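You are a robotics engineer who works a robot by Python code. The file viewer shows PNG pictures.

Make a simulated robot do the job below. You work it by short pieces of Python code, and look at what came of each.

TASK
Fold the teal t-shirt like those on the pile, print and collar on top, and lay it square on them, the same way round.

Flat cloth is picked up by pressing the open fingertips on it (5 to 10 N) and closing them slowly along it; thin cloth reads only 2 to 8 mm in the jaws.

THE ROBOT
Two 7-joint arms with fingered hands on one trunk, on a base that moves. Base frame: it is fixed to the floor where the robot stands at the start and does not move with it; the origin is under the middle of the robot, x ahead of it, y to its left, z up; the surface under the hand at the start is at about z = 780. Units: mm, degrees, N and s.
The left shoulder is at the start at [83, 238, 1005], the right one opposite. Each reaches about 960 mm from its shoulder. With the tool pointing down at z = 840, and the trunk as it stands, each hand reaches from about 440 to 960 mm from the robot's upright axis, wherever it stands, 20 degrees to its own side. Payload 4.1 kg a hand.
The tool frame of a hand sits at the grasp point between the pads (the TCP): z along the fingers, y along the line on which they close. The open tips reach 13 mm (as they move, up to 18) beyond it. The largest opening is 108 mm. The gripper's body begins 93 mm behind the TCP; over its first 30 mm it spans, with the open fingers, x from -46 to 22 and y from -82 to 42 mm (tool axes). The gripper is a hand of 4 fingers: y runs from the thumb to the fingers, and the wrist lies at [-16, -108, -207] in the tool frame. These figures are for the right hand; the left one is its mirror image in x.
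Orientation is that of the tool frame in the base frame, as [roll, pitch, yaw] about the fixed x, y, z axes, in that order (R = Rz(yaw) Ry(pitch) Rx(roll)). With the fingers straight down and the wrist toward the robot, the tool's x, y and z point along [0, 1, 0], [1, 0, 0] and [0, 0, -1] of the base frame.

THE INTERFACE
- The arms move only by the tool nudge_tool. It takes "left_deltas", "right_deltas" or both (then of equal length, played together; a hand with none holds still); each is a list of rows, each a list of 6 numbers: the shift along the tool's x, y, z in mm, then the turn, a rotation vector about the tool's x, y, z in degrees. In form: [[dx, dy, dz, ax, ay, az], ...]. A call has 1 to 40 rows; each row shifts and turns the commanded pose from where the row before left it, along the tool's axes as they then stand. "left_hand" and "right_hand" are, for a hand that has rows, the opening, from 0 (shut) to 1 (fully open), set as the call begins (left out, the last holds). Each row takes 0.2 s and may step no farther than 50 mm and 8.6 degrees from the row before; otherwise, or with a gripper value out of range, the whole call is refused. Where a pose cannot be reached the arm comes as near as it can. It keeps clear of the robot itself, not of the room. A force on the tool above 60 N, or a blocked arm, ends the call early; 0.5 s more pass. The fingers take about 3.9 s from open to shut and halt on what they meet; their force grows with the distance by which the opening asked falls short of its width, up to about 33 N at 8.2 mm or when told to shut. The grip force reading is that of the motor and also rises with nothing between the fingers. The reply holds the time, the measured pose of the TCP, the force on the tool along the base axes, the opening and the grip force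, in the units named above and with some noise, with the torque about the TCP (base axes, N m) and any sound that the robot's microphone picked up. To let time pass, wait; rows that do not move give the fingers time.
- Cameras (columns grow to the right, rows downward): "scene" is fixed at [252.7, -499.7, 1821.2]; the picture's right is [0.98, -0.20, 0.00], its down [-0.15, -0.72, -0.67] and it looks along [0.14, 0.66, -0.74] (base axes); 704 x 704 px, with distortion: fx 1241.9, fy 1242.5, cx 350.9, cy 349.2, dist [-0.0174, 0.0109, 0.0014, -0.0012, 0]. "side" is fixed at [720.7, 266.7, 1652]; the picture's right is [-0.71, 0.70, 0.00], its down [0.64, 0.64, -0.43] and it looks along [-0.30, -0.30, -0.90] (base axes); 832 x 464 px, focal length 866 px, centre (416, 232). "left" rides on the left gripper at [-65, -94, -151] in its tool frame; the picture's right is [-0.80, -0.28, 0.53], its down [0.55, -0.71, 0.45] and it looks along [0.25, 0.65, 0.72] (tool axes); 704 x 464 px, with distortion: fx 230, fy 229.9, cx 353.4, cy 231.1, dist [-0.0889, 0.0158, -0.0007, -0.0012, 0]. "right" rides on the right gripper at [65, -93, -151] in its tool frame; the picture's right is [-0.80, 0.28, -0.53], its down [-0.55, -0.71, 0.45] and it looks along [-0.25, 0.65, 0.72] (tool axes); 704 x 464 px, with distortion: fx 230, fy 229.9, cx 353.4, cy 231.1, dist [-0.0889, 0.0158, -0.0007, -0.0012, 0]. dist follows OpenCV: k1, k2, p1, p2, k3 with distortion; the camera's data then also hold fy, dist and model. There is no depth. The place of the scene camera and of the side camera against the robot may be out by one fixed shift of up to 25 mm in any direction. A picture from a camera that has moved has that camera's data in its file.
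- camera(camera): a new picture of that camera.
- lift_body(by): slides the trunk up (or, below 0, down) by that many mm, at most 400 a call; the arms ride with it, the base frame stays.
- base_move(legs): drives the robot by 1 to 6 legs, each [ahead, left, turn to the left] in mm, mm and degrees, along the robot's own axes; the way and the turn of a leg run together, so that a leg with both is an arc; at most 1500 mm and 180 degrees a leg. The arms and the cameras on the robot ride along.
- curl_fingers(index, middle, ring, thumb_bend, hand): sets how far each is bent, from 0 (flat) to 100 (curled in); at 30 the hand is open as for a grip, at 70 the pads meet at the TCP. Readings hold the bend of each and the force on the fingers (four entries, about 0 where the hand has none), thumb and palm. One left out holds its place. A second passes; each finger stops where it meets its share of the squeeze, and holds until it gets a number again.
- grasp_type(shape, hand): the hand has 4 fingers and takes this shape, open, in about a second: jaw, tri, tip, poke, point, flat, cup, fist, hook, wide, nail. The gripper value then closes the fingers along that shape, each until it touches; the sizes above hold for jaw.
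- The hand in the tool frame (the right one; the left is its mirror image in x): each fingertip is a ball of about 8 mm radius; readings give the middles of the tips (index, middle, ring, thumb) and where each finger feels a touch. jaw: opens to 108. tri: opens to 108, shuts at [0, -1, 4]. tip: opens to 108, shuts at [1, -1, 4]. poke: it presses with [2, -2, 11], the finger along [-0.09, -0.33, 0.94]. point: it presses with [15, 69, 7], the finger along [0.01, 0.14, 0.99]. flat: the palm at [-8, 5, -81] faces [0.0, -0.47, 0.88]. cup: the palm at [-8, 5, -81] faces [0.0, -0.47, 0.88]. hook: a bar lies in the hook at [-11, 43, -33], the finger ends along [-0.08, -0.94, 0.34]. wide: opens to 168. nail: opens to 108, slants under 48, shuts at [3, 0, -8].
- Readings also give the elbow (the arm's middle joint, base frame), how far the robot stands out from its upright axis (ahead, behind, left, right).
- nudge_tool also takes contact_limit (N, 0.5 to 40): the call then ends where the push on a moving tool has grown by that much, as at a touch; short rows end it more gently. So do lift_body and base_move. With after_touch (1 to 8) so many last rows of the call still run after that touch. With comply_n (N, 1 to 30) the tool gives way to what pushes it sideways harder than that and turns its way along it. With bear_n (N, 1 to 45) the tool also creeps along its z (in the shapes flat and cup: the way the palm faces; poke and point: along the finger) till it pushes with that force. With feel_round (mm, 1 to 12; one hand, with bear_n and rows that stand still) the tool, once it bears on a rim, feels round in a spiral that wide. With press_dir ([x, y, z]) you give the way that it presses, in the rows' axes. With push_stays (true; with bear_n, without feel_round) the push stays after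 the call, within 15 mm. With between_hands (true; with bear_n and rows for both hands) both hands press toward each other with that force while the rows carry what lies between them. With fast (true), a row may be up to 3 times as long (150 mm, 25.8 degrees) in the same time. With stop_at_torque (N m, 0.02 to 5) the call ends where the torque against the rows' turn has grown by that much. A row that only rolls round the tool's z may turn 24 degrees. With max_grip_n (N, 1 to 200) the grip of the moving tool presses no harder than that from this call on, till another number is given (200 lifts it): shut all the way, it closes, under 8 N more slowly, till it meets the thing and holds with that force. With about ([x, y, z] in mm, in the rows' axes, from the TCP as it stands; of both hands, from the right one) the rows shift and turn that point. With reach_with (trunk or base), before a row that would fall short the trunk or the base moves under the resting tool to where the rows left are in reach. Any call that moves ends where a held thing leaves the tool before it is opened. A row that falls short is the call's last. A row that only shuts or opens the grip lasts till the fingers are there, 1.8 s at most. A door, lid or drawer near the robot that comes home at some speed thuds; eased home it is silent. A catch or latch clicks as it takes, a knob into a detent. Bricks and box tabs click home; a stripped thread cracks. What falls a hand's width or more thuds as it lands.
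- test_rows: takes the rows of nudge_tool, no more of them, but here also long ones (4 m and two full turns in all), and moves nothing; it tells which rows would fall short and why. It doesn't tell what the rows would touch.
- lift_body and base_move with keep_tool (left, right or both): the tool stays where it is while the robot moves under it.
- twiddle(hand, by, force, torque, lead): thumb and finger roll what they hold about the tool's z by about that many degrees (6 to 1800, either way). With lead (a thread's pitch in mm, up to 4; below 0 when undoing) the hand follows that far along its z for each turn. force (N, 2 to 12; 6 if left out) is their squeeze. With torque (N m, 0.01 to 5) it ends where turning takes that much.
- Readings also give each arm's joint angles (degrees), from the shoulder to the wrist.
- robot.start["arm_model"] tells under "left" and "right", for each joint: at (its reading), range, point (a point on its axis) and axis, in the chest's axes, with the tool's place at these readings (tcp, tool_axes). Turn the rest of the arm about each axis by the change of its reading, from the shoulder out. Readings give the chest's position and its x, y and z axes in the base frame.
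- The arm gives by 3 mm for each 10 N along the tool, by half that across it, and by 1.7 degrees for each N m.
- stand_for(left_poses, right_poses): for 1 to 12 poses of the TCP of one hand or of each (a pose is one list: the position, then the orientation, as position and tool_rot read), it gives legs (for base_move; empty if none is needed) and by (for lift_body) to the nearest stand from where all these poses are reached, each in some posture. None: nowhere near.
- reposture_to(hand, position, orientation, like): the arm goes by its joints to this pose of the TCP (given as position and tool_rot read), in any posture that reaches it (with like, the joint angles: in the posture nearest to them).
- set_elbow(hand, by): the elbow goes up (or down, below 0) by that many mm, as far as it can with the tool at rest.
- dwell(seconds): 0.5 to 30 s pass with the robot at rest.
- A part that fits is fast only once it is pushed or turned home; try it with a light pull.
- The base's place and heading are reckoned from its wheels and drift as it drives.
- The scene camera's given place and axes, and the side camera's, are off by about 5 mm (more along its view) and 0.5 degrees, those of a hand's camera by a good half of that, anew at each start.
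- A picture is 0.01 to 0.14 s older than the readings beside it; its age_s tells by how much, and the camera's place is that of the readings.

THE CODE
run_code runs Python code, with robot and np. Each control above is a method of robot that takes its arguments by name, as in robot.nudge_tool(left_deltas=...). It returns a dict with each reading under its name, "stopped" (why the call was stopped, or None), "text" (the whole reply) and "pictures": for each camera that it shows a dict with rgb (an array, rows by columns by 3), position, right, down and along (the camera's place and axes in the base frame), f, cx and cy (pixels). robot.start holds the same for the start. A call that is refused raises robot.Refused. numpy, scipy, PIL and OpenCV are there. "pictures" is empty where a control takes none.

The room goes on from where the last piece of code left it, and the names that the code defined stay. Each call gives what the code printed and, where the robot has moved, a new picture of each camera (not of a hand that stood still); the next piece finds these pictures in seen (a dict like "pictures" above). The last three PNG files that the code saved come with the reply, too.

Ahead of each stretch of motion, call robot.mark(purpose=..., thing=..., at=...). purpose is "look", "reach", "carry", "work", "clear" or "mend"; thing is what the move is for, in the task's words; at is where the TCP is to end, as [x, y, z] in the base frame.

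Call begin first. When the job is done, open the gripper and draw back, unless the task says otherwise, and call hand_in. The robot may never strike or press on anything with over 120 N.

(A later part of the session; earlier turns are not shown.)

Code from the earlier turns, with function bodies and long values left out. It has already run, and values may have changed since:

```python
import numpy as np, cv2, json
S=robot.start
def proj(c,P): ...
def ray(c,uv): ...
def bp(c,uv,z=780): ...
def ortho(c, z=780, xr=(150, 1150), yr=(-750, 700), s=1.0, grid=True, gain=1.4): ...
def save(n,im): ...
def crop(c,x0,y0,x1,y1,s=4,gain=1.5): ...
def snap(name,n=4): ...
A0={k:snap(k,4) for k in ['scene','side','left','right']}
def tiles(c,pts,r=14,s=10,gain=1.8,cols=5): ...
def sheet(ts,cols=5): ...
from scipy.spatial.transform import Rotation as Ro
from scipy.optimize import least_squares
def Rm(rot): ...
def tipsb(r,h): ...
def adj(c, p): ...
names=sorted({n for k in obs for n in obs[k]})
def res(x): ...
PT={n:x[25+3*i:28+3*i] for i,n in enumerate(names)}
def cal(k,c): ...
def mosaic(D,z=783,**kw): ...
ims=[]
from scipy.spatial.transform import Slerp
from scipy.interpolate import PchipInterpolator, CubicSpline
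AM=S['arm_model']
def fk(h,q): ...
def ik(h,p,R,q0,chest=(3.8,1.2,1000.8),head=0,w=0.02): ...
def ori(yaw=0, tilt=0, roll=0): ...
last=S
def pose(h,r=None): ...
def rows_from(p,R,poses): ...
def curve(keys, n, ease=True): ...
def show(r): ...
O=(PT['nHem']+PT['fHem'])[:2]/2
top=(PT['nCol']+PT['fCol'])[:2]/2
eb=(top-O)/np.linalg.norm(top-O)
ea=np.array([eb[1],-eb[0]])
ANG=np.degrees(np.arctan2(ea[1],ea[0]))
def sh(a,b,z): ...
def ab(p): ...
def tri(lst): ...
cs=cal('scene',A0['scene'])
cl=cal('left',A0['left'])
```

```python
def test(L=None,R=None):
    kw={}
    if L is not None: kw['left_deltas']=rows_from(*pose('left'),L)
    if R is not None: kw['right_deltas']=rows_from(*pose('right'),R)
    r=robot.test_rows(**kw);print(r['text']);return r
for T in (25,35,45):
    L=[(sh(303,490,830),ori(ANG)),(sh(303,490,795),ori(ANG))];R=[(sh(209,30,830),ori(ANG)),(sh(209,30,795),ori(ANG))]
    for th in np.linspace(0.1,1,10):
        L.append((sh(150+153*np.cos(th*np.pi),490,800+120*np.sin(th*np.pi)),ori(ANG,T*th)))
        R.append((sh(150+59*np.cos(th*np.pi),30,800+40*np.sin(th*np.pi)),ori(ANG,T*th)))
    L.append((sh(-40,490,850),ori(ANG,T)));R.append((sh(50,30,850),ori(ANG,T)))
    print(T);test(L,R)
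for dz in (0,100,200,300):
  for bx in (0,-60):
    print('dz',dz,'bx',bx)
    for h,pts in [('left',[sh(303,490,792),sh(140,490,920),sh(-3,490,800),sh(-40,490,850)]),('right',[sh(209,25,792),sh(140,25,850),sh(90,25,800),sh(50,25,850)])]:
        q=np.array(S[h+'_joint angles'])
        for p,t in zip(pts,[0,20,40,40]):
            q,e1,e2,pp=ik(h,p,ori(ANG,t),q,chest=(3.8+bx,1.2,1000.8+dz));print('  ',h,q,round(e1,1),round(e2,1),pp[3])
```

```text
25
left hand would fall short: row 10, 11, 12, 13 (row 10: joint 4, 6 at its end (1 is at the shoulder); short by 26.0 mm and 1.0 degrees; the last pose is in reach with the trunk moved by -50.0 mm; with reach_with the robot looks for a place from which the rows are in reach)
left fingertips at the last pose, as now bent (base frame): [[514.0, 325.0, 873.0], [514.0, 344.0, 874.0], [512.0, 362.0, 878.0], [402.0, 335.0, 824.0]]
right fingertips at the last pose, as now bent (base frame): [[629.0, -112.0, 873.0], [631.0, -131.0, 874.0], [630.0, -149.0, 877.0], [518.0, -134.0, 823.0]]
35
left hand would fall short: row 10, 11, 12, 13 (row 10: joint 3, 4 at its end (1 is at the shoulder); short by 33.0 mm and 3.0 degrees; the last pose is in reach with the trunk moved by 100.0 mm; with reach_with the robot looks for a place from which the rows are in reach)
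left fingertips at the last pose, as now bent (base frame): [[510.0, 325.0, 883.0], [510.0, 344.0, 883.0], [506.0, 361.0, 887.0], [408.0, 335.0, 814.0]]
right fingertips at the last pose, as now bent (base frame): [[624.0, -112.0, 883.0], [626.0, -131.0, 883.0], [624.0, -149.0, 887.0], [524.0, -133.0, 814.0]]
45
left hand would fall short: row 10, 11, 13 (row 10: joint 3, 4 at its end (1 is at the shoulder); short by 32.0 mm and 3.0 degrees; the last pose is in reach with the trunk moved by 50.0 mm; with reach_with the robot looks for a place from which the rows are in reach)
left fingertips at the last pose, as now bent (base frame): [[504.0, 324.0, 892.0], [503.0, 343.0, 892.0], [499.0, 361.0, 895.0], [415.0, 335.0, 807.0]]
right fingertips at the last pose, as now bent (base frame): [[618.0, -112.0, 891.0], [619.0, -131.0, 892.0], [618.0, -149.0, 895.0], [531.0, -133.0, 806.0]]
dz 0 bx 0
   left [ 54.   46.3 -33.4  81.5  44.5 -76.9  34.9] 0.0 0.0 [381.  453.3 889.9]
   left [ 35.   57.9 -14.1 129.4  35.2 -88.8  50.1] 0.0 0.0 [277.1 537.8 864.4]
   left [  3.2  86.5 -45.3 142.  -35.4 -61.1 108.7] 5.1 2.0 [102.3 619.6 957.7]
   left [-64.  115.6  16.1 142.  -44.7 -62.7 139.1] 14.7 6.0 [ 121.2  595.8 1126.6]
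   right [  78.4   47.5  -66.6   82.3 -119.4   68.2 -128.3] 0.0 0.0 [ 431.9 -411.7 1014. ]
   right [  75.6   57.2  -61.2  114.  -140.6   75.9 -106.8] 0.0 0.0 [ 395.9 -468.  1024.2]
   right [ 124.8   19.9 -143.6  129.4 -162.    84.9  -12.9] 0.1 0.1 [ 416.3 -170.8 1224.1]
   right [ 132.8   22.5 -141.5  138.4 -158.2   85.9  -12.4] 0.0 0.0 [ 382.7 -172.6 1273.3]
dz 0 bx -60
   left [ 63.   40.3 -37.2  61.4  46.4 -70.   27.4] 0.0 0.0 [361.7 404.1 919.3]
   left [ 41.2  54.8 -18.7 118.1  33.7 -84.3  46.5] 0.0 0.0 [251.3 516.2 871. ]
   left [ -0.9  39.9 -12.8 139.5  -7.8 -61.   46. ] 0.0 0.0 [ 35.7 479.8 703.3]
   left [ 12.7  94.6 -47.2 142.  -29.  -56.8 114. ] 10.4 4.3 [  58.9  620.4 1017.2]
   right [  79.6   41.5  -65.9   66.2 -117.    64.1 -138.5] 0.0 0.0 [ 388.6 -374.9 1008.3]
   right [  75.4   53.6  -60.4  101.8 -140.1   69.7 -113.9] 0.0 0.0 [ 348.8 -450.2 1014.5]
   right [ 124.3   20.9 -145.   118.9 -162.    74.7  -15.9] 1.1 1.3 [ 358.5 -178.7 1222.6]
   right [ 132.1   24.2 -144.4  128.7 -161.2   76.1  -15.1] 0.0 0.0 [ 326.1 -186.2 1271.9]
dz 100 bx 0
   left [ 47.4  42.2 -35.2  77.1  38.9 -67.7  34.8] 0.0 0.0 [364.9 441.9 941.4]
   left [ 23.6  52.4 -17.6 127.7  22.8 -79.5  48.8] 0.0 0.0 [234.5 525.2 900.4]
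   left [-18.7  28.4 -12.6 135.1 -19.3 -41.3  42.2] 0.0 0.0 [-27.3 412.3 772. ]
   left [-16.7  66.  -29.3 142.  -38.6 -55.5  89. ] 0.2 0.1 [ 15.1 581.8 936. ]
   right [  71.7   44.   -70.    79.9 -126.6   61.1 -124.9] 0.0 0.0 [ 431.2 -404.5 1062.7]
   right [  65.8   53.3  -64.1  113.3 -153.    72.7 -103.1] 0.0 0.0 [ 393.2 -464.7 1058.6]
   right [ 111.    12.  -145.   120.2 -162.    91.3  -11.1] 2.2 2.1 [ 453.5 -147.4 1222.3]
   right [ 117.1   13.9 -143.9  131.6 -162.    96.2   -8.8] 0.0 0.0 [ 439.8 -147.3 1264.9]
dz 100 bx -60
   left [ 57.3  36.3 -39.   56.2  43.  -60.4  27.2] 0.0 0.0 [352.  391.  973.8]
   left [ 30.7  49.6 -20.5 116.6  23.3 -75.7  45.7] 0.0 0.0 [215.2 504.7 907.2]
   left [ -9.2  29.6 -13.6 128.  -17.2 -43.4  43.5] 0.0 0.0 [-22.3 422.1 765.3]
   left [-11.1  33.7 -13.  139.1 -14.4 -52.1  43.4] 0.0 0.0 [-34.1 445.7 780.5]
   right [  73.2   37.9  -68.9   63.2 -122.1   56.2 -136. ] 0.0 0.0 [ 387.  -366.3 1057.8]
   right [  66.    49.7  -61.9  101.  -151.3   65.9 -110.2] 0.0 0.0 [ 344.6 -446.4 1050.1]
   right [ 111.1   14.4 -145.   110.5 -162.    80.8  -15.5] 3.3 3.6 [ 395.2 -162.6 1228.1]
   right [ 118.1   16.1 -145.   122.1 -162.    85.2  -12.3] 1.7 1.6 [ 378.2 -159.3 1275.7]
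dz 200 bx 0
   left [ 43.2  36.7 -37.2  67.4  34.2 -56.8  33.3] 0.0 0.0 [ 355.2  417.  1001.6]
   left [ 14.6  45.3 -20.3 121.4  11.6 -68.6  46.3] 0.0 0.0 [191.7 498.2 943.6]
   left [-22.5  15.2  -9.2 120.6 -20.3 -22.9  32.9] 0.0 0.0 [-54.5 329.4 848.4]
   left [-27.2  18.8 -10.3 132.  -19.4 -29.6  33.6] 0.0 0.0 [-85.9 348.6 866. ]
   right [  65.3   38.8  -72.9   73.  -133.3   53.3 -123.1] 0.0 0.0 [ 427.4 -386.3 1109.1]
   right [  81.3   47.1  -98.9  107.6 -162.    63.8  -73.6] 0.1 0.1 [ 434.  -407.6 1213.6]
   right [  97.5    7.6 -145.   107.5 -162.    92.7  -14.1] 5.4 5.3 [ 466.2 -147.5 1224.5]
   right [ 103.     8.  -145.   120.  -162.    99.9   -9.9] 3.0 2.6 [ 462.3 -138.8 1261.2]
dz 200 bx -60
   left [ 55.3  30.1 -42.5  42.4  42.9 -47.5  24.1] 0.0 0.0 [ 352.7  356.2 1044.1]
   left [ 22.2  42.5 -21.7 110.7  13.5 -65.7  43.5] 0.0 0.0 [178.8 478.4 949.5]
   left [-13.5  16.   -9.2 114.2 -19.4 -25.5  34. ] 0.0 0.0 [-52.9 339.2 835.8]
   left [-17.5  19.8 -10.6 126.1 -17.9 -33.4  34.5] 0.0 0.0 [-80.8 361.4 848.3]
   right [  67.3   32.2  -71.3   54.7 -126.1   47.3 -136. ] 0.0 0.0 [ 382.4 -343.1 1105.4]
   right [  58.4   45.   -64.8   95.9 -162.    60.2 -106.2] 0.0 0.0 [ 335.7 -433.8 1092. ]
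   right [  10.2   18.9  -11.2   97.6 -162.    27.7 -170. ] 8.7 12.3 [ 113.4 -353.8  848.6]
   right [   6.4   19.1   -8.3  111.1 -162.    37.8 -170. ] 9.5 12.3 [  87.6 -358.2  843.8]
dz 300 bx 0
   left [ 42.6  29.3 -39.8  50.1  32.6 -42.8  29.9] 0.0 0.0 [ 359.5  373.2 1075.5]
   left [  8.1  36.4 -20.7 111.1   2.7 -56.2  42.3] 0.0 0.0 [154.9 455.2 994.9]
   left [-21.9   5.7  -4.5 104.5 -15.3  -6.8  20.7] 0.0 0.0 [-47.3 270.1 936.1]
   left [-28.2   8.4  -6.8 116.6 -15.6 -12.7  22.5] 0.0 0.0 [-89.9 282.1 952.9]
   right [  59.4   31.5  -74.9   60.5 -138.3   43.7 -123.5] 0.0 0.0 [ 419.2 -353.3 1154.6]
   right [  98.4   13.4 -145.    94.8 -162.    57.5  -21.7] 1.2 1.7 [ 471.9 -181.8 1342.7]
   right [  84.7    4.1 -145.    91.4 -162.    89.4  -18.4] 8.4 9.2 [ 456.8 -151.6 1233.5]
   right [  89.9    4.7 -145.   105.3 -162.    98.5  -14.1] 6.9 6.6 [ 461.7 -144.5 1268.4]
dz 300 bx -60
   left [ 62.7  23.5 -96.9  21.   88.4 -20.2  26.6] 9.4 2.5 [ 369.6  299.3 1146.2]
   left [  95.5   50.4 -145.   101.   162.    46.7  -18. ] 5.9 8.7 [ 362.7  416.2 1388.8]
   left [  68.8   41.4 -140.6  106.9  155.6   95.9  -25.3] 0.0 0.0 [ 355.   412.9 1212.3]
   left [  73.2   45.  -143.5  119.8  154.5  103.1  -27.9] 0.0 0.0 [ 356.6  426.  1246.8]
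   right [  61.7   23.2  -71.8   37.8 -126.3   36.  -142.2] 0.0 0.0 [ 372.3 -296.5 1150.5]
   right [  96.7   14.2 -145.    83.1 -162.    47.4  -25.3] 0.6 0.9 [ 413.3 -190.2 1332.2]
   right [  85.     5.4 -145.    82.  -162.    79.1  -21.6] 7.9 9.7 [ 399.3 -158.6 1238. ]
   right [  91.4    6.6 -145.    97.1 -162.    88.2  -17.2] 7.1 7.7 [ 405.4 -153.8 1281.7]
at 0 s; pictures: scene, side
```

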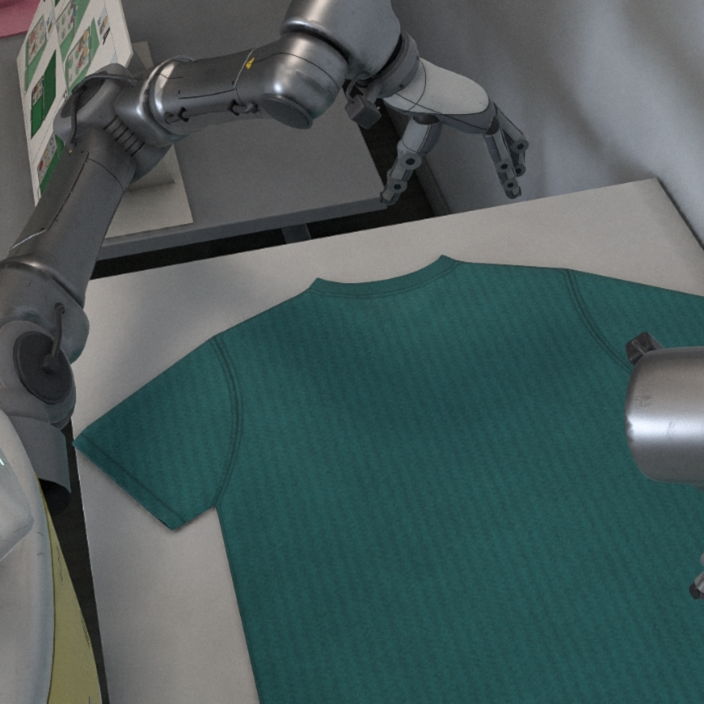

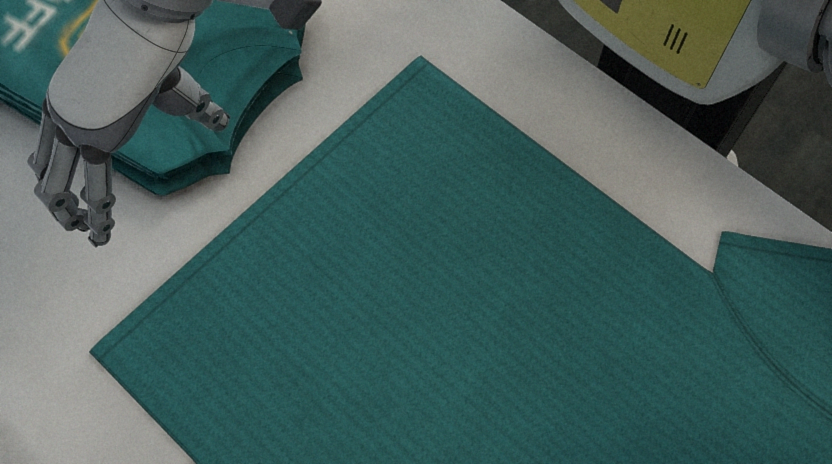

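```python
def Rz(a): return Ro.from_euler('z',a,degrees=True).as_matrix()
def to_cur(poses,st):
    bx,by,hd,dz=st;c=last['robot x, y, heading'];cz=last['chest position'][2]-1000.8
    M=Rz(c[2]-hd)
    return [(M@(p-np.array([bx,by,dz]))+np.array([c[0],c[1],cz]),M@R) for p,R in poses]
def tst(L,R,st=None,quiet=False):
    kw={}
    if L is not None: kw['left_deltas']=rows_from(*pose('left'),to_cur(L,st) if st else L)
    if R is not None: kw['right_deltas']=rows_from(*pose('right'),to_cur(R,st) if st else R)
    t=robot.test_rows(**kw)['text']
    t=' | '.join(l[:170] for l in t.split('\n') if 'fingertips' not in l)
    if not quiet: print(st,t)
    return t
def sidefold(sg,T,aL=303,aR=209):
    L=[(sh(sg*aL,490,830),ori(ANG)),(sh(sg*aL,490,795),ori(ANG))];R=[(sh(sg*aR,30,830),ori(ANG)),(sh(sg*aR,30,795),ori(ANG))]
    for th in np.linspace(0.125,1,8):
        L.append((sh(sg*(150+(aL-150)*np.cos(th*np.pi)),490,800+120*np.sin(th*np.pi)),ori(ANG,sg*T*th)))
        R.append((sh(sg*(150+(aR-150)*np.cos(th*np.pi)),30,800+40*np.sin(th*np.pi)),ori(ANG,sg*T*th)))
    L.append((sh(sg*(260-aL),490,850),ori(ANG,sg*T)));R.append((sh(sg*(260-aR),30,850),ori(ANG,sg*T)))
    return L,R
print('far')
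for st in [(0,0,0,200),(-60,0,0,150),(-100,0,0,100),(-100,0,0,150),(-120,0,0,50)]:
    tst(*sidefold(1,35),st)
print('near')
for st in [(-150,0,0,300),(-200,0,0,250),(-200,0,0,150),(-250,0,0,150),(-280,0,0,50),(-200,-80,0,150)]:
    tst(*sidefold(-1,25,325),st)
```

```text
far
(0, 0, 0, 200) right hand would fall short: row 10 (row 10: joint 3, 5 at its end (1 is at the shoulder); short by 17.0 mm and 5.0 degrees; another posture of the arm reaches the last p
(-60, 0, 0, 150) right hand would fall short: row 10 (row 10: joint 3, 5 at its end (1 is at the shoulder); short by 16.0 mm and 5.0 degrees; another posture of the arm reaches the last p
(-100, 0, 0, 100) every row is in reach
(-100, 0, 0, 150) right hand would fall short: row 10, 11 (row 10: joint 3, 5 at its end (1 is at the shoulder); short by 16.0 mm and 5.0 degrees; another posture of the arm reaches the la
(-120, 0, 0, 50) every row is in reach
near
(-150, 0, 0, 300) left hand would fall short: row 1, 2, 3, 4, 5, 6, 7, 8, 9, 10, 11 (row 1: joint 1, 2 at its end (1 is at the shoulder); short by 140.0 mm and 1.0 degrees; another posture
(-200, 0, 0, 250) left hand would fall short: row 1, 2, 3, 4, 5, 6, 7, 8, 9, 10, 11 (row 1: joint 1, 2 at its end (1 is at the shoulder); short by 85.0 mm and 0.0 degrees; another posture 
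(-200, 0, 0, 150) left hand would fall short: row 1, 2, 3, 7, 8, 9, 10, 11 (row 1: joint 2, 4 at its end (1 is at the shoulder); short by 92.0 mm and 1.0 degrees; another posture of the ar
(-250, 0, 0, 150) left hand would fall short: row 2, 7, 8, 9, 10, 11 (row 2: joint 1, 2 at its end (1 is at the shoulder); short by 23.0 mm and 0.0 degrees; another posture of the arm reac
(-280, 0, 0, 50) left hand would fall short: row 1, 2, 3, 4, 11 (row 1: joint 4 at its end (1 is at the shoulder); short by 123.0 mm and 2.0 degrees; no clear posture reaches the last pos
(-200, -80, 0, 150) left hand would fall short: row 8, 9, 10, 11 (row 8: joint 1, 2 at its end (1 is at the shoulder); short by 48.0 mm and 3.0 degrees; another posture of the arm reaches th
at 0 s; pictures: scene, side
```

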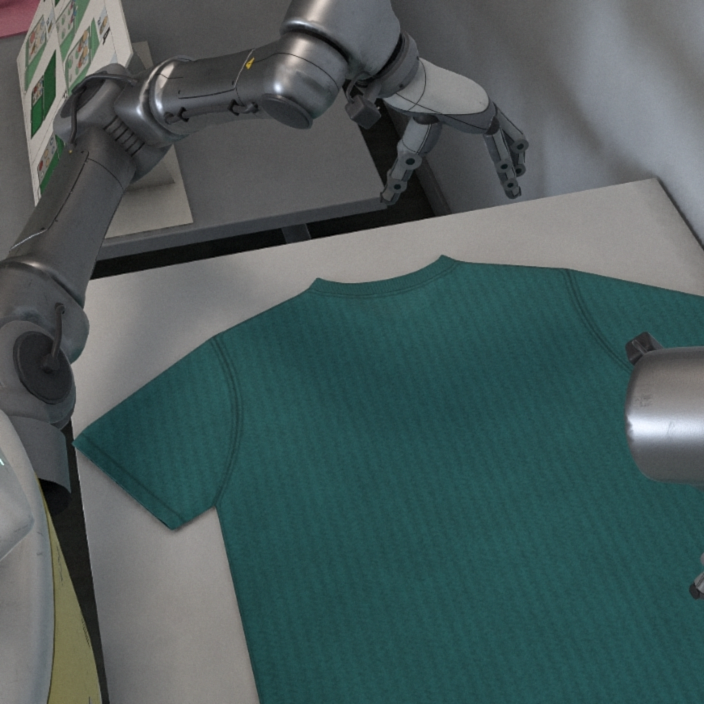

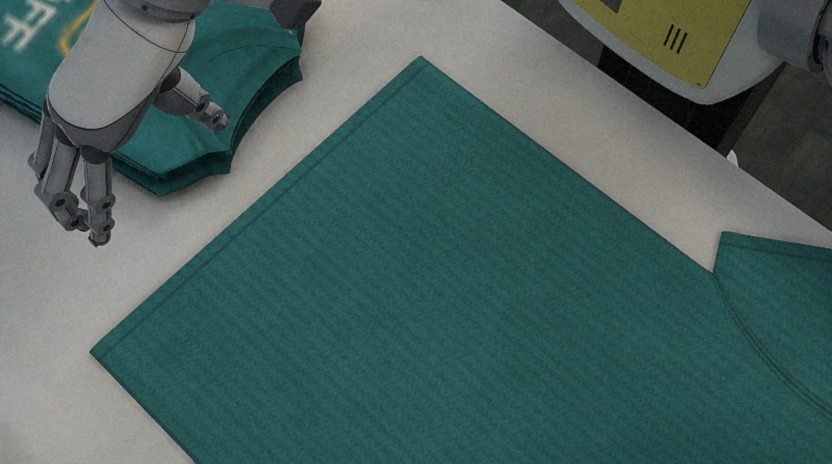

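```python
for st in [(-120,0,0,0),(-130,0,0,0),(-110,0,0,0),(-140,0,0,0)]:
    tst(*sidefold(1,35),st)
    q=np.array(S['left_joint angles']);print(ik('left',sh(303,490,792),ori(ANG),q,chest=(3.8+st[0],1.2,1000.8))[:3])
```

```text
(-120, 0, 0, 0) every row is in reach
(array([ 83.2,  30.8, -74. ,  21.5,  83.6, -50.3,  12.7]), np.float64(1.4803418196552596), np.float64(0.5829874944061386))
(-130, 0, 0, 0) left hand would fall short: row 1, 2 (row 1: the arm is stretched; short by 12.0 mm and 0.0 degrees; another posture of the arm reaches the last pose; with reach_with the
(array([ 83.9,  30.6, -79.9,  21.2,  88.2, -47.4,  13.4]), np.float64(5.601766086923776), np.float64(2.1758550315822753))
(-110, 0, 0, 0) every row is in reach
(array([ 75.9,  32. , -46.1,  31.7,  56.2, -58.8,  15.7]), np.float64(0.08033037425505765), np.float64(0.029260916988603582))
(-140, 0, 0, 0) left hand would fall short: row 1, 2, 3 (row 1: the arm is stretched; short by 23.0 mm and 0.0 degrees; another posture of the arm reaches the last pose; with reach_with 
(array([ 84. ,  30.4, -81.9,  21.1,  89. , -45.2,  14.4]), np.float64(9.904252948646308), np.float64(3.7732562305939568))
at 0 s; pictures: scene, side
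```

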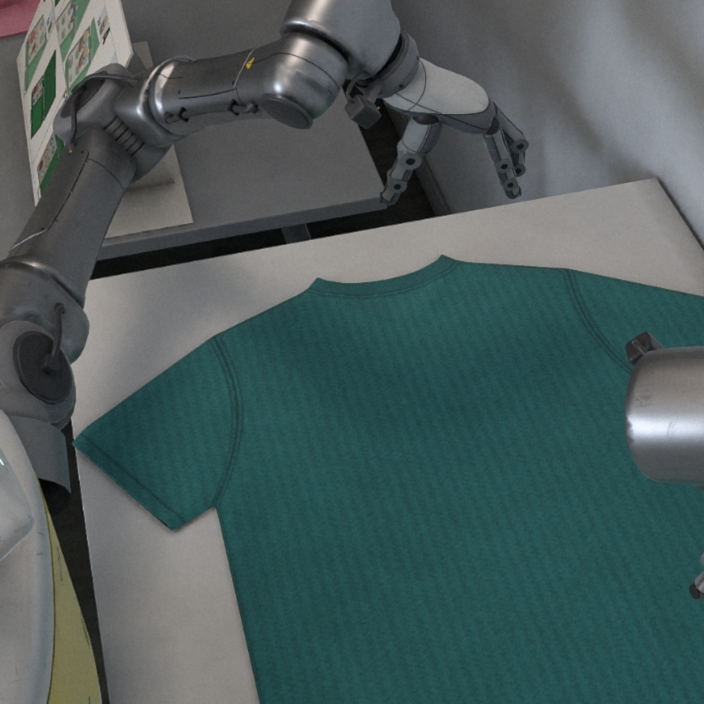

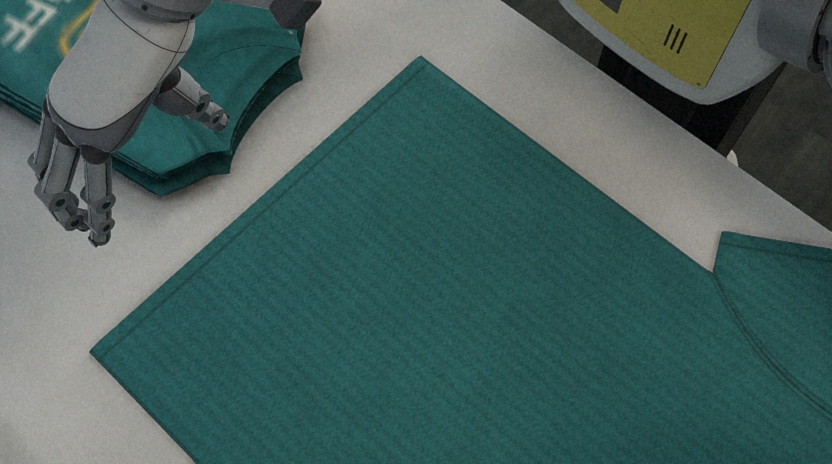

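```python
t=tst(*sidefold(1,35),(-95,0,0,0))
back=95 if 'every row' in t else 105
robot.mark(purpose='reach',thing='far sleeve and hem corner of the teal t-shirt',at=[float(v) for v in sh(303,490,795)])
last=robot.base_move(legs=[[-back,0,0]]);show(last)
A1={k:snap(k,3) for k in ['side','right','left','scene']}
save('c1.png',np.hstack([ortho(cal(k,A1[k]),825,xr=(250,750),yr=(-700,-150),s=1.4,gain=1.7) for k in ['right','side']]))
save('m.png',mosaic(A1,xr=(50,1000)))
```

```text
(-95, 0, 0, 0) every row is in reach
stopped: None t 1.8
left [434.3, 419.1, 995.2] [-179.9, 0.1, 90.0] F [1.1, -0.9, -0.3] w 107.4 gf 0.0 ff [0.0, 0.0, 0.1, 0.0, 0.1, 0.0] 
   tips [[-9.0, 61.2, 3.3], [9.1, 61.7, 3.5], [27.2, 61.4, -0.6], [6.9, -61.0, 2.1]] q [35.2, 80.5, 3.9, 127.6, 80.1, -98.4, 45.9] elb [111.0, 602.0, 991.0]
right [542.4, -82.7, 1058.1] [-179.8, 0.1, 90.0] F [-1.2, -1.3, 0.7] w 107.8 gf 0.0 ff [0.1, 0.0, 0.1, 0.0, 0.0, 0.1] 
   tips [[9.0, 60.5, 3.7], [-9.4, 62.3, 3.7], [-27.4, 62.3, -0.3], [-7.7, -61.2, 1.4]] q [101.1, 51.7, -57.6, 87.9, -103.7, 94.5, -123.8] elb [317.1, -393.0, 1160.0]
base [-97.8, -0.6, 0.1] chest [-91.2, 1.6, 1000.7]
at 2 s; pictures: scene, right, left, side, c1.png, m.png
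```

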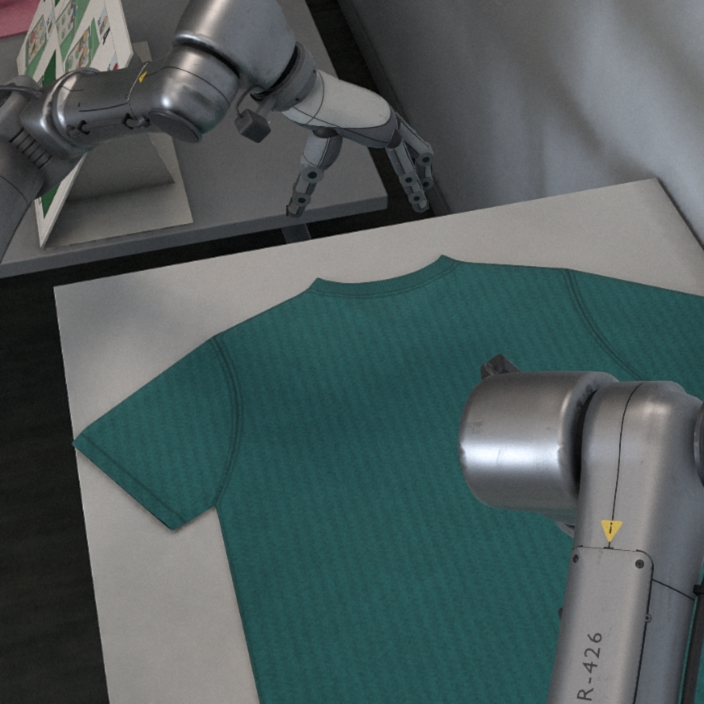

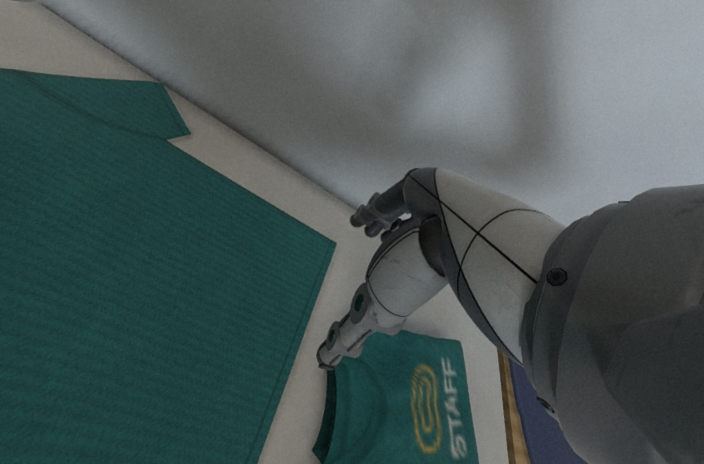

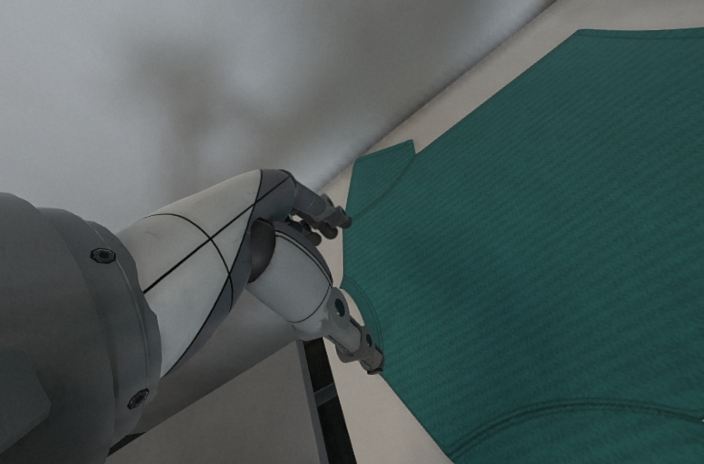

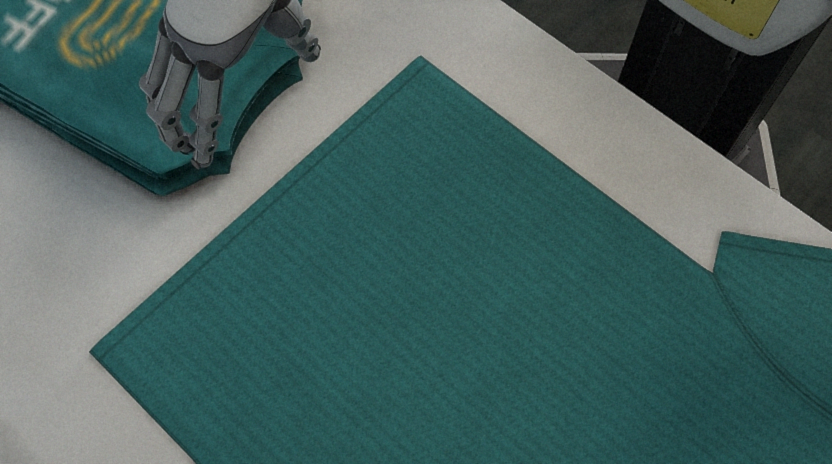

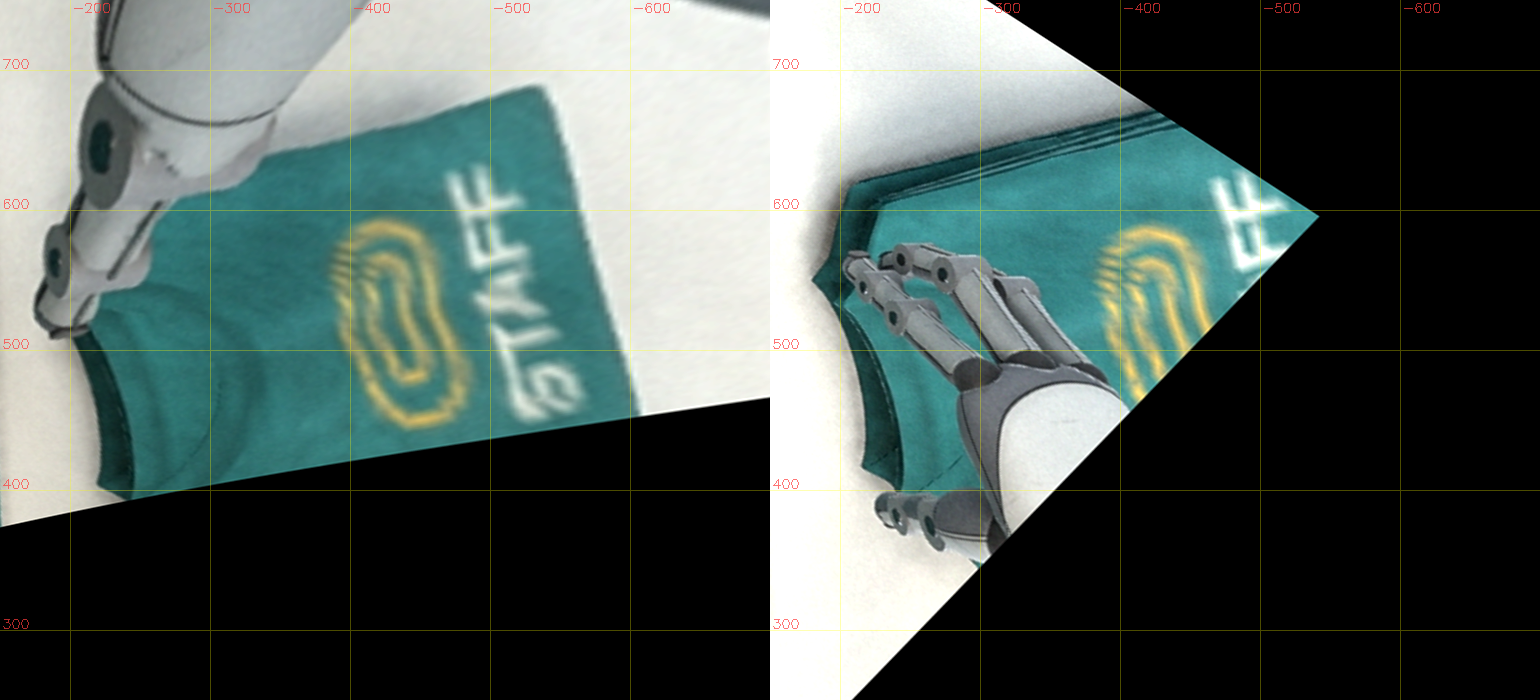

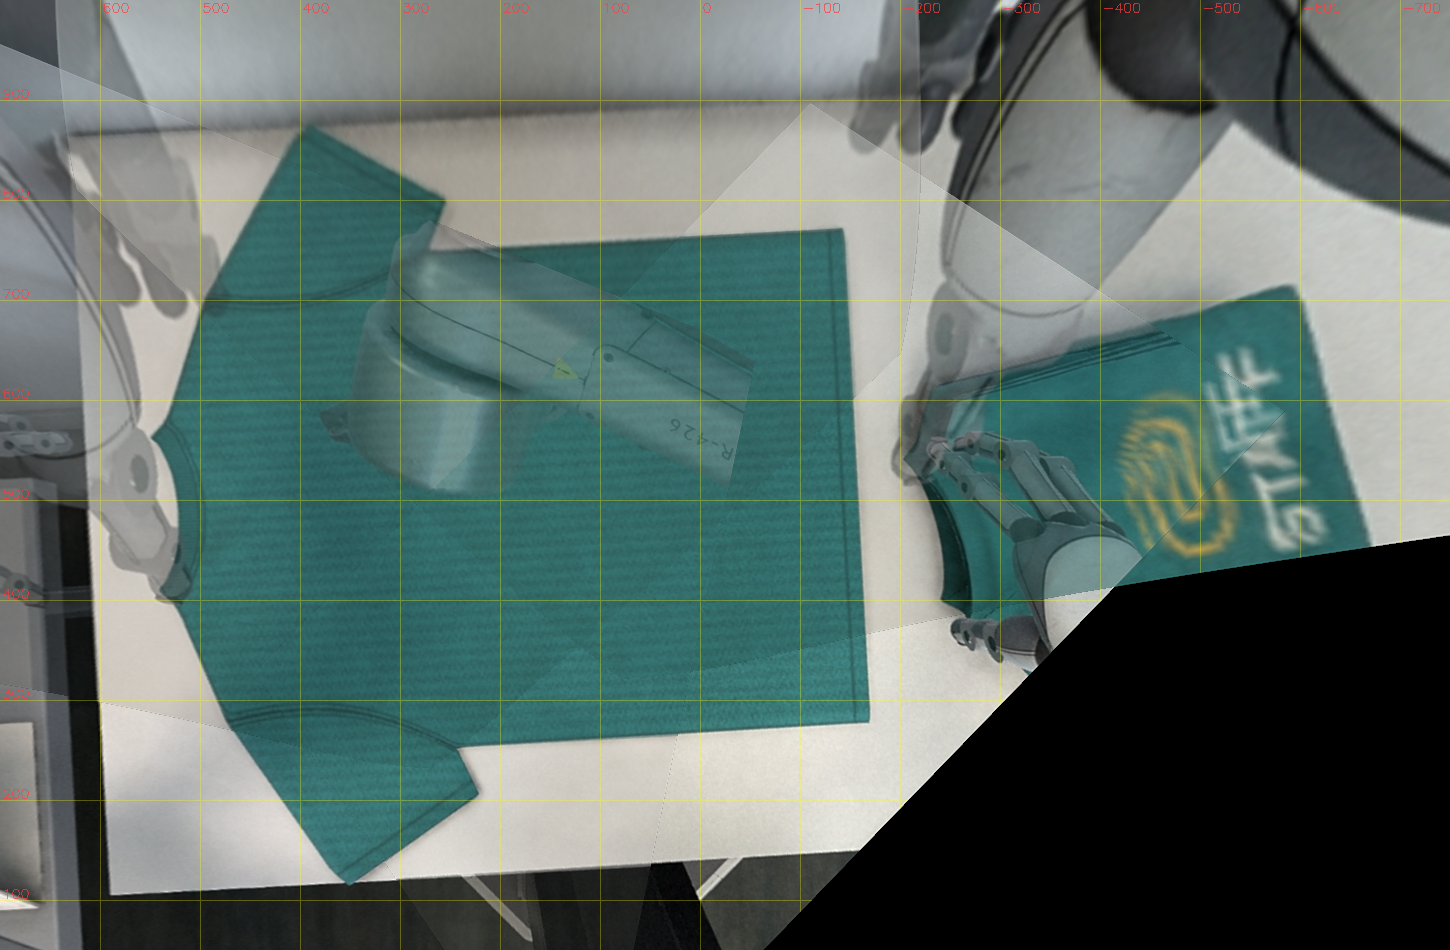

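```python
def move(L=None,R=None,lh=None,rh=None,start=None,**kw):
    global last
    a={}
    for h,P,o in (('left',L,lh),('right',R,rh)):
        if P is not None:
            p,Rr=(start or {}).get(h) or pose(h)
            a[h+'_deltas']=rows_from(p,Rr,P)
            if o is not None: a[h+'_hand']=o
    last=robot.nudge_tool(**a,**kw);show(last);return last
robot.mark(purpose='reach',thing='far sleeve and hem corner of the teal t-shirt',at=[float(v) for v in sh(303,490,795)])
L=curve([pose('left'),(sh(230,500,900),ori(ANG)),(sh(303,490,815),ori(ANG))],14)
R=curve([pose('right'),(sh(175,35,900),ori(ANG)),(sh(209,30,815),ori(ANG))],14)
move(L,R,0.47,0.47)
print(last['stands out'])
```

```text
stopped: None t 5.7
left [800.7, 348.9, 817.1] [180.0, 0.0, 92.8] F [0.9, -0.6, 0.5] w 49.0 gf 0.1 ff [0.1, 0.1, 0.0, 0.1, 0.1, 0.0] 
   tips [[-8.0, 32.2, 4.4], [9.7, 32.7, 4.1], [27.6, 33.8, -0.1], [2.9, -33.1, 2.7]] q [71.5, 37.1, -40.0, 47.9, 50.2, -67.1, 21.7] elb [351.0, 369.0, 959.0]
right [730.9, -114.8, 815.9] [179.8, 0.2, 92.8] F [-0.4, -0.7, 0.0] w 50.4 gf 0.0 ff [0.0, 0.1, 0.2, 0.0, 0.0, 0.0] 
   tips [[7.9, 33.2, 4.1], [-9.9, 32.9, 3.6], [-27.2, 33.2, 0.2], [-3.8, -33.4, 3.2]] q [82.9, 38.4, -65.0, 57.3, -114.8, 64.0, -144.0] elb [362.0, -349.0, 1022.0]
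base [-97.8, -0.6, 0.1] chest [-89.7, 0.8, 1000.8]
[970.0, 290.0, 450.0, 420.0]
at 6 s; pictures: scene, right, left, side
```

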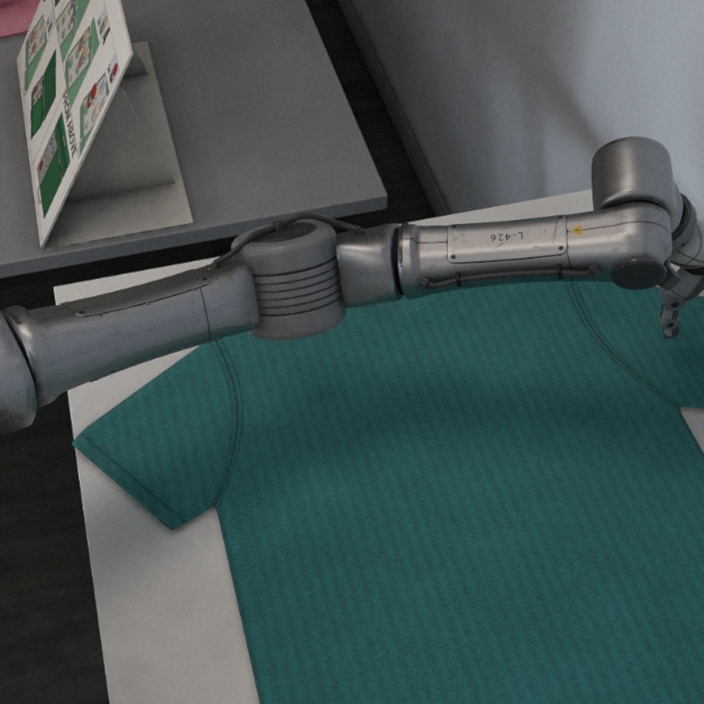

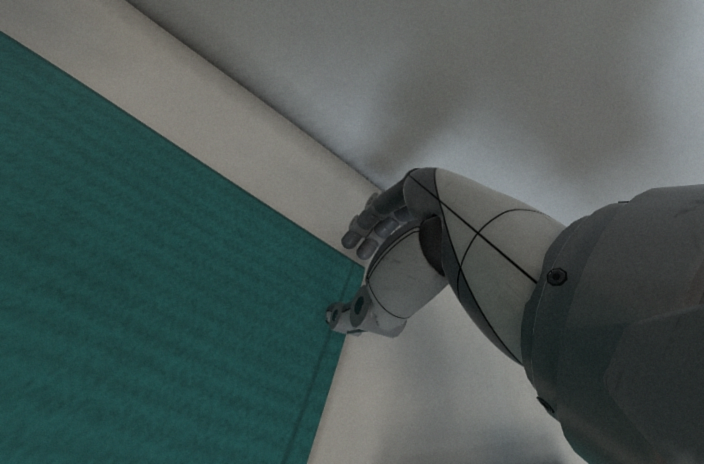

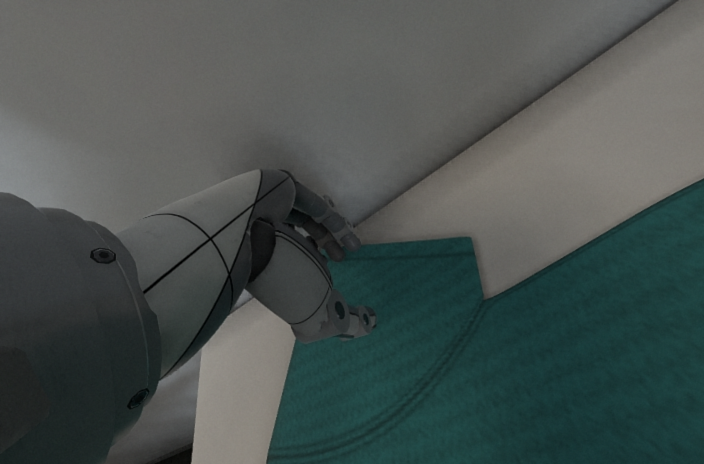

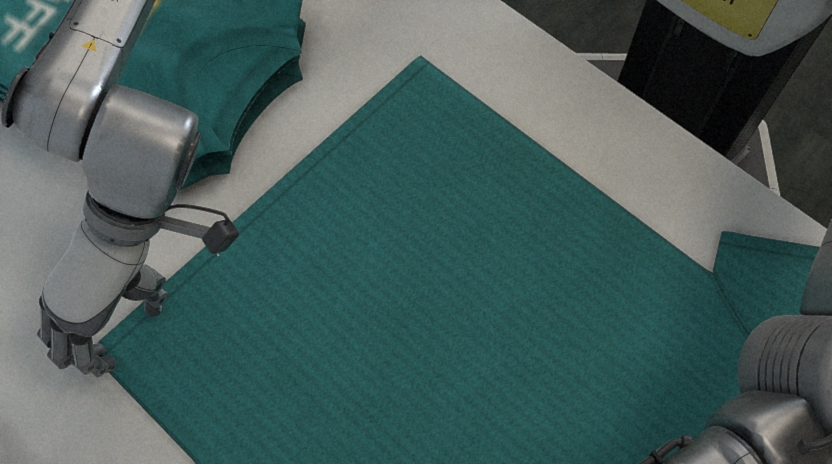

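```python
def local(k,c,h,z=783,r=110,s=3,gain=1.8,ctr=None):
    p=np.array(ctr if ctr is not None else last[h+'_position']);xr=(round(p[0])-r,round(p[0])+r);yr=(round(p[1])-r,round(p[1])+r)
    im=ortho(cal(k,c),z,xr=xr,yr=yr,s=s,gain=gain)
    for t in tipsb(last,h): cv2.circle(im,(int((yr[1]-t[1])*s),int((xr[1]-t[0])*s)),int(8*s),(255,0,0),1)
    for n,t in PT.items(): cv2.drawMarker(im,(int((yr[1]-t[1])*s),int((xr[1]-t[0])*s)),(255,0,255),cv2.MARKER_CROSS,10,1)
    return im
A2={k:snap(k,2) for k in ['side','right','left']}
save('c1.png',np.hstack([local('left',A2['left'],'left'),local('right',A2['right'],'right')]))
```

```text
at 6 s; pictures: c1.png
```

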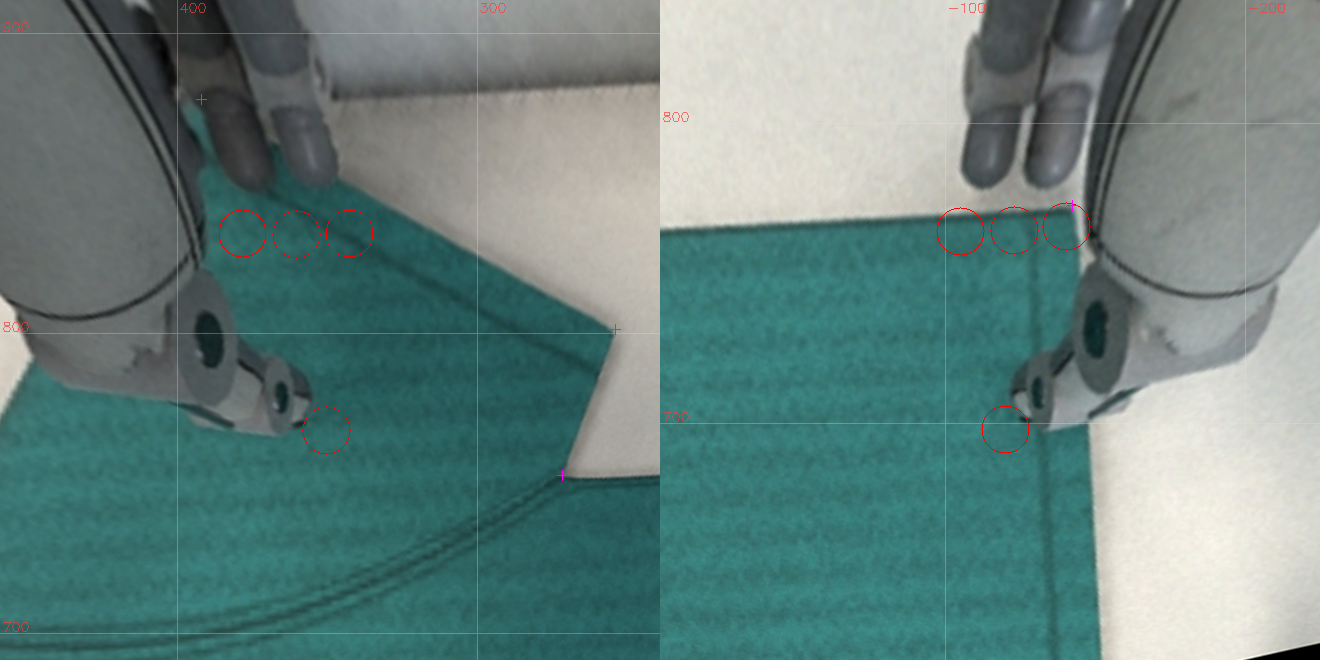

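```python
Z=[0,0,0,0,0,0]
last=robot.nudge_tool(left_deltas=[[0,0,7,0,0,0],[0,0,6,0,0,0]]+[Z]*6,right_deltas=[[0,0,7,0,0,0],[0,0,5,0,0,0]]+[Z]*6,bear_n=7);show(last);print(last['text'])
```

```text
stopped: None t 7.9
left [800.0, 348.9, 794.7] [179.7, 0.0, 92.9] F [-0.3, -0.6, 7.0] w 50.8 gf 0.0 ff [0.0, 0.1, 0.0, 0.1, 0.0, 0.0] 
   tips [[-8.5, 32.8, 3.1], [9.7, 32.7, 4.1], [27.6, 33.8, -0.1], [2.9, -33.1, 2.7]] q [69.6, 36.4, -40.1, 47.8, 49.2, -65.0, 22.1] elb [348.0, 369.0, 946.0]
right [730.7, -115.3, 793.9] [-180.0, 0.2, 92.8] F [-0.1, -1.3, 7.3] w 50.8 gf 0.1 ff [0.0, 0.1, 0.0, 0.0, 0.1, 0.0] 
   tips [[7.9, 33.2, 4.1], [-9.9, 32.9, 3.6], [-27.2, 33.2, 0.2], [-3.8, -33.4, 3.2]] q [81.4, 37.6, -65.7, 56.6, -115.4, 62.3, -143.8] elb [363.0, -348.0, 1010.0]
base [-97.7, -0.6, 0.1] chest [-91.3, 0.8, 1000.9]
time_s: 7.9
left_position: [800.0, 348.9, 794.7]
left_tool_rot: [179.7, 0.0, 92.9]
left_force: [-0.3, -0.6, 7.0]
left_mean force: [0.57, -0.47, 4.82]
left_wrist_torque: [-0.03, 0.03, 0.17]
left_gripper_width: 50.8
left_gripper_force: 0.0
left_shape: jaw
left_bend: [51.0, 51.0, 51.0, 51.0]
left_finger forces: [0.0, 0.1, 0.0, 0.1, 0.0, 0.0]
left_fingertips: [[-8.5, 32.8, 3.1], [9.7, 32.7, 4.1], [27.6, 33.8, -0.1], [2.9, -33.1, 2.7]]
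left_joint angles: [69.6, 36.4, -40.1, 47.8, 49.2, -65.0, 22.1]
left_elbow: [348.0, 369.0, 946.0]
right_position: [730.7, -115.3, 793.9]
right_tool_rot: [-180.0, 0.2, 92.8]
right_force: [-0.1, -1.3, 7.3]
right_mean force: [-0.45, -1.35, 4.51]
right_wrist_torque: [0.18, 0.26, 0.13]
right_gripper_width: 50.8
right_gripper_force: 0.1
right_shape: jaw
right_bend: [51.0, 51.0, 51.0, 52.0]
right_finger forces: [0.0, 0.1, 0.0, 0.0, 0.1, 0.0]
right_fingertips: [[7.9, 33.2, 4.1], [-9.9, 32.9, 3.6], [-27.2, 33.2, 0.2], [-3.8, -33.4, 3.2]]
right_joint angles: [81.4, 37.6, -65.7, 56.6, -115.4, 62.3, -143.8]
right_elbow: [363.0, -348.0, 1010.0]
left joints allow a turn about the tool's z of: [20.0, -50.0]
right joints allow a turn about the tool's z of: [70.0, -10.0]
trunk travel left (down, up): [-508.0, 432.0]
robot x, y, heading: [-97.7, -0.6, 0.1]
stands out: [960.0, 290.0, 450.0, 420.0]
chest position: [-91.3, 0.8, 1000.9]
chest axes: [[1.0, 0.0002, -0.0041], [-0.0002, 1.0, -0.0004], [0.0041, 0.0004, 1.0]]
at 8 s; pictures: scene, right, left, side
```

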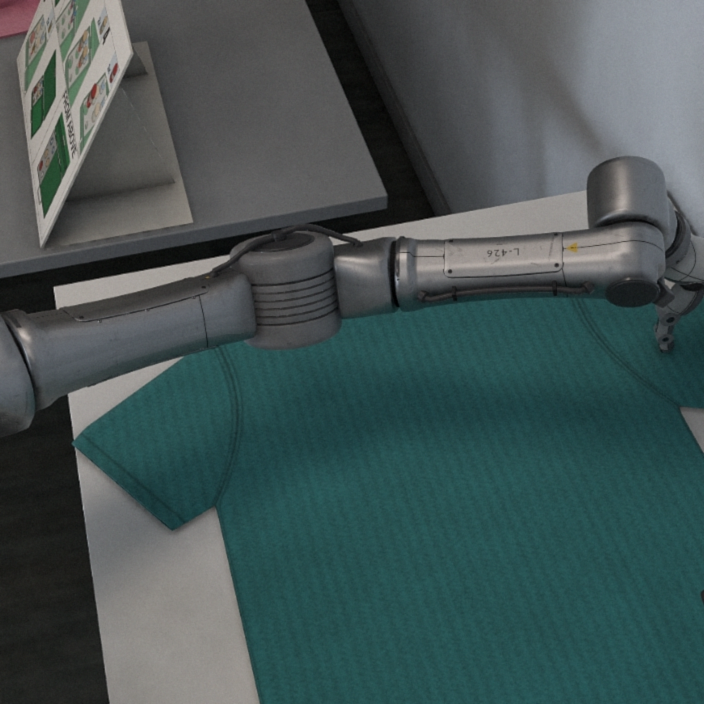

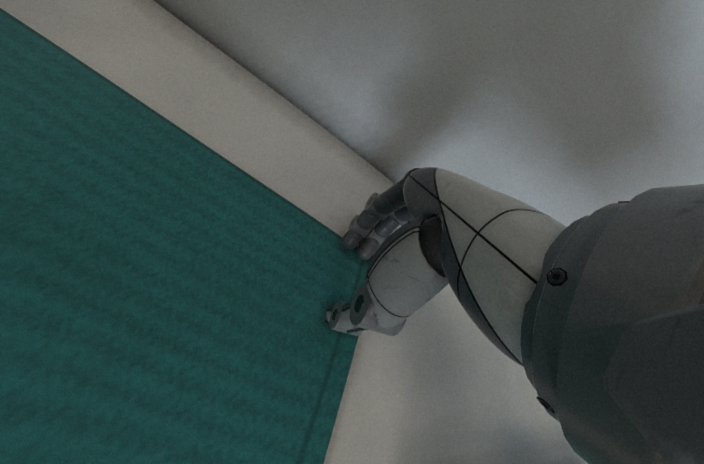

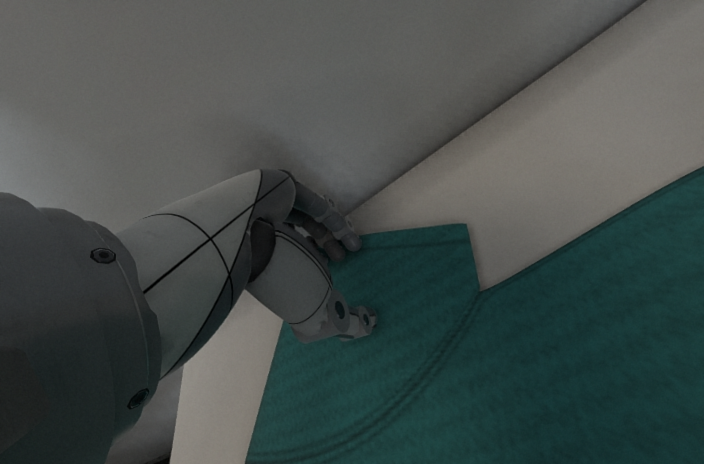

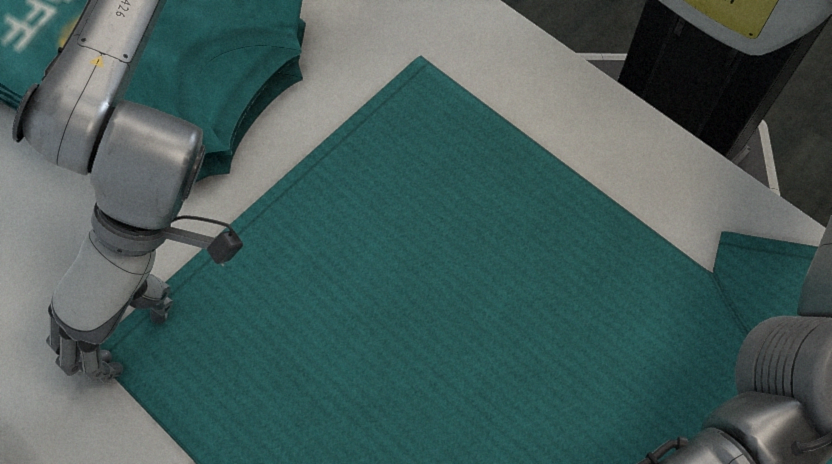

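```python
robot.mark(purpose='work',thing='pinch up the far side of the teal t-shirt',at=[float(v) for v in sh(280,490,795)])
rows=[[0,-2.5,0,0,0,0]]*9+[Z]*4
last=robot.nudge_tool(left_deltas=rows,right_deltas=rows,left_hand=0,right_hand=0,bear_n=7);show(last)
B={k:snap(k,2) for k in ['right','left','side']}
save('c1.png',np.hstack([crop(B['left'],290,200,450,360,4,2.2),crop(B['right'],260,200,420,360,4,2.2),crop(B['side'],40,250,200,410,4,2.0)]))
```

```text
stopped: None t 11.1
left [776.7, 347.5, 795.0] [179.8, 0.0, 92.8] F [1.0, -1.3, 7.0] w 0.0 gf 33.3 ff [0.0, 0.0, 0.1, 0.0, 0.0, 0.0] 
   tips [[-8.5, 3.9, 4.8], [10.5, 4.4, 4.1], [26.8, -0.2, 0.6], [-1.4, -10.5, 3.4]] q [65.2, 39.8, -38.4, 58.9, 47.4, -69.0, 26.6] elb [332.0, 397.0, 928.0]
right [708.0, -115.8, 794.8] [179.7, 0.2, 92.9] F [-0.7, 1.4, 5.7] w 0.0 gf 33.1 ff [0.1, 0.0, 0.0, 0.0, 0.0, 0.1] 
   tips [[9.0, 3.7, 5.3], [-9.9, 6.3, 4.2], [-26.8, -0.1, 0.8], [1.0, -10.6, 3.9]] q [80.9, 40.7, -66.4, 64.2, -116.6, 63.6, -139.1] elb [356.0, -367.0, 1013.0]
base [-97.8, -0.6, 0.1] chest [-91.7, 0.8, 1000.8]
at 12 s; pictures: scene, right, left, side, c1.png
```

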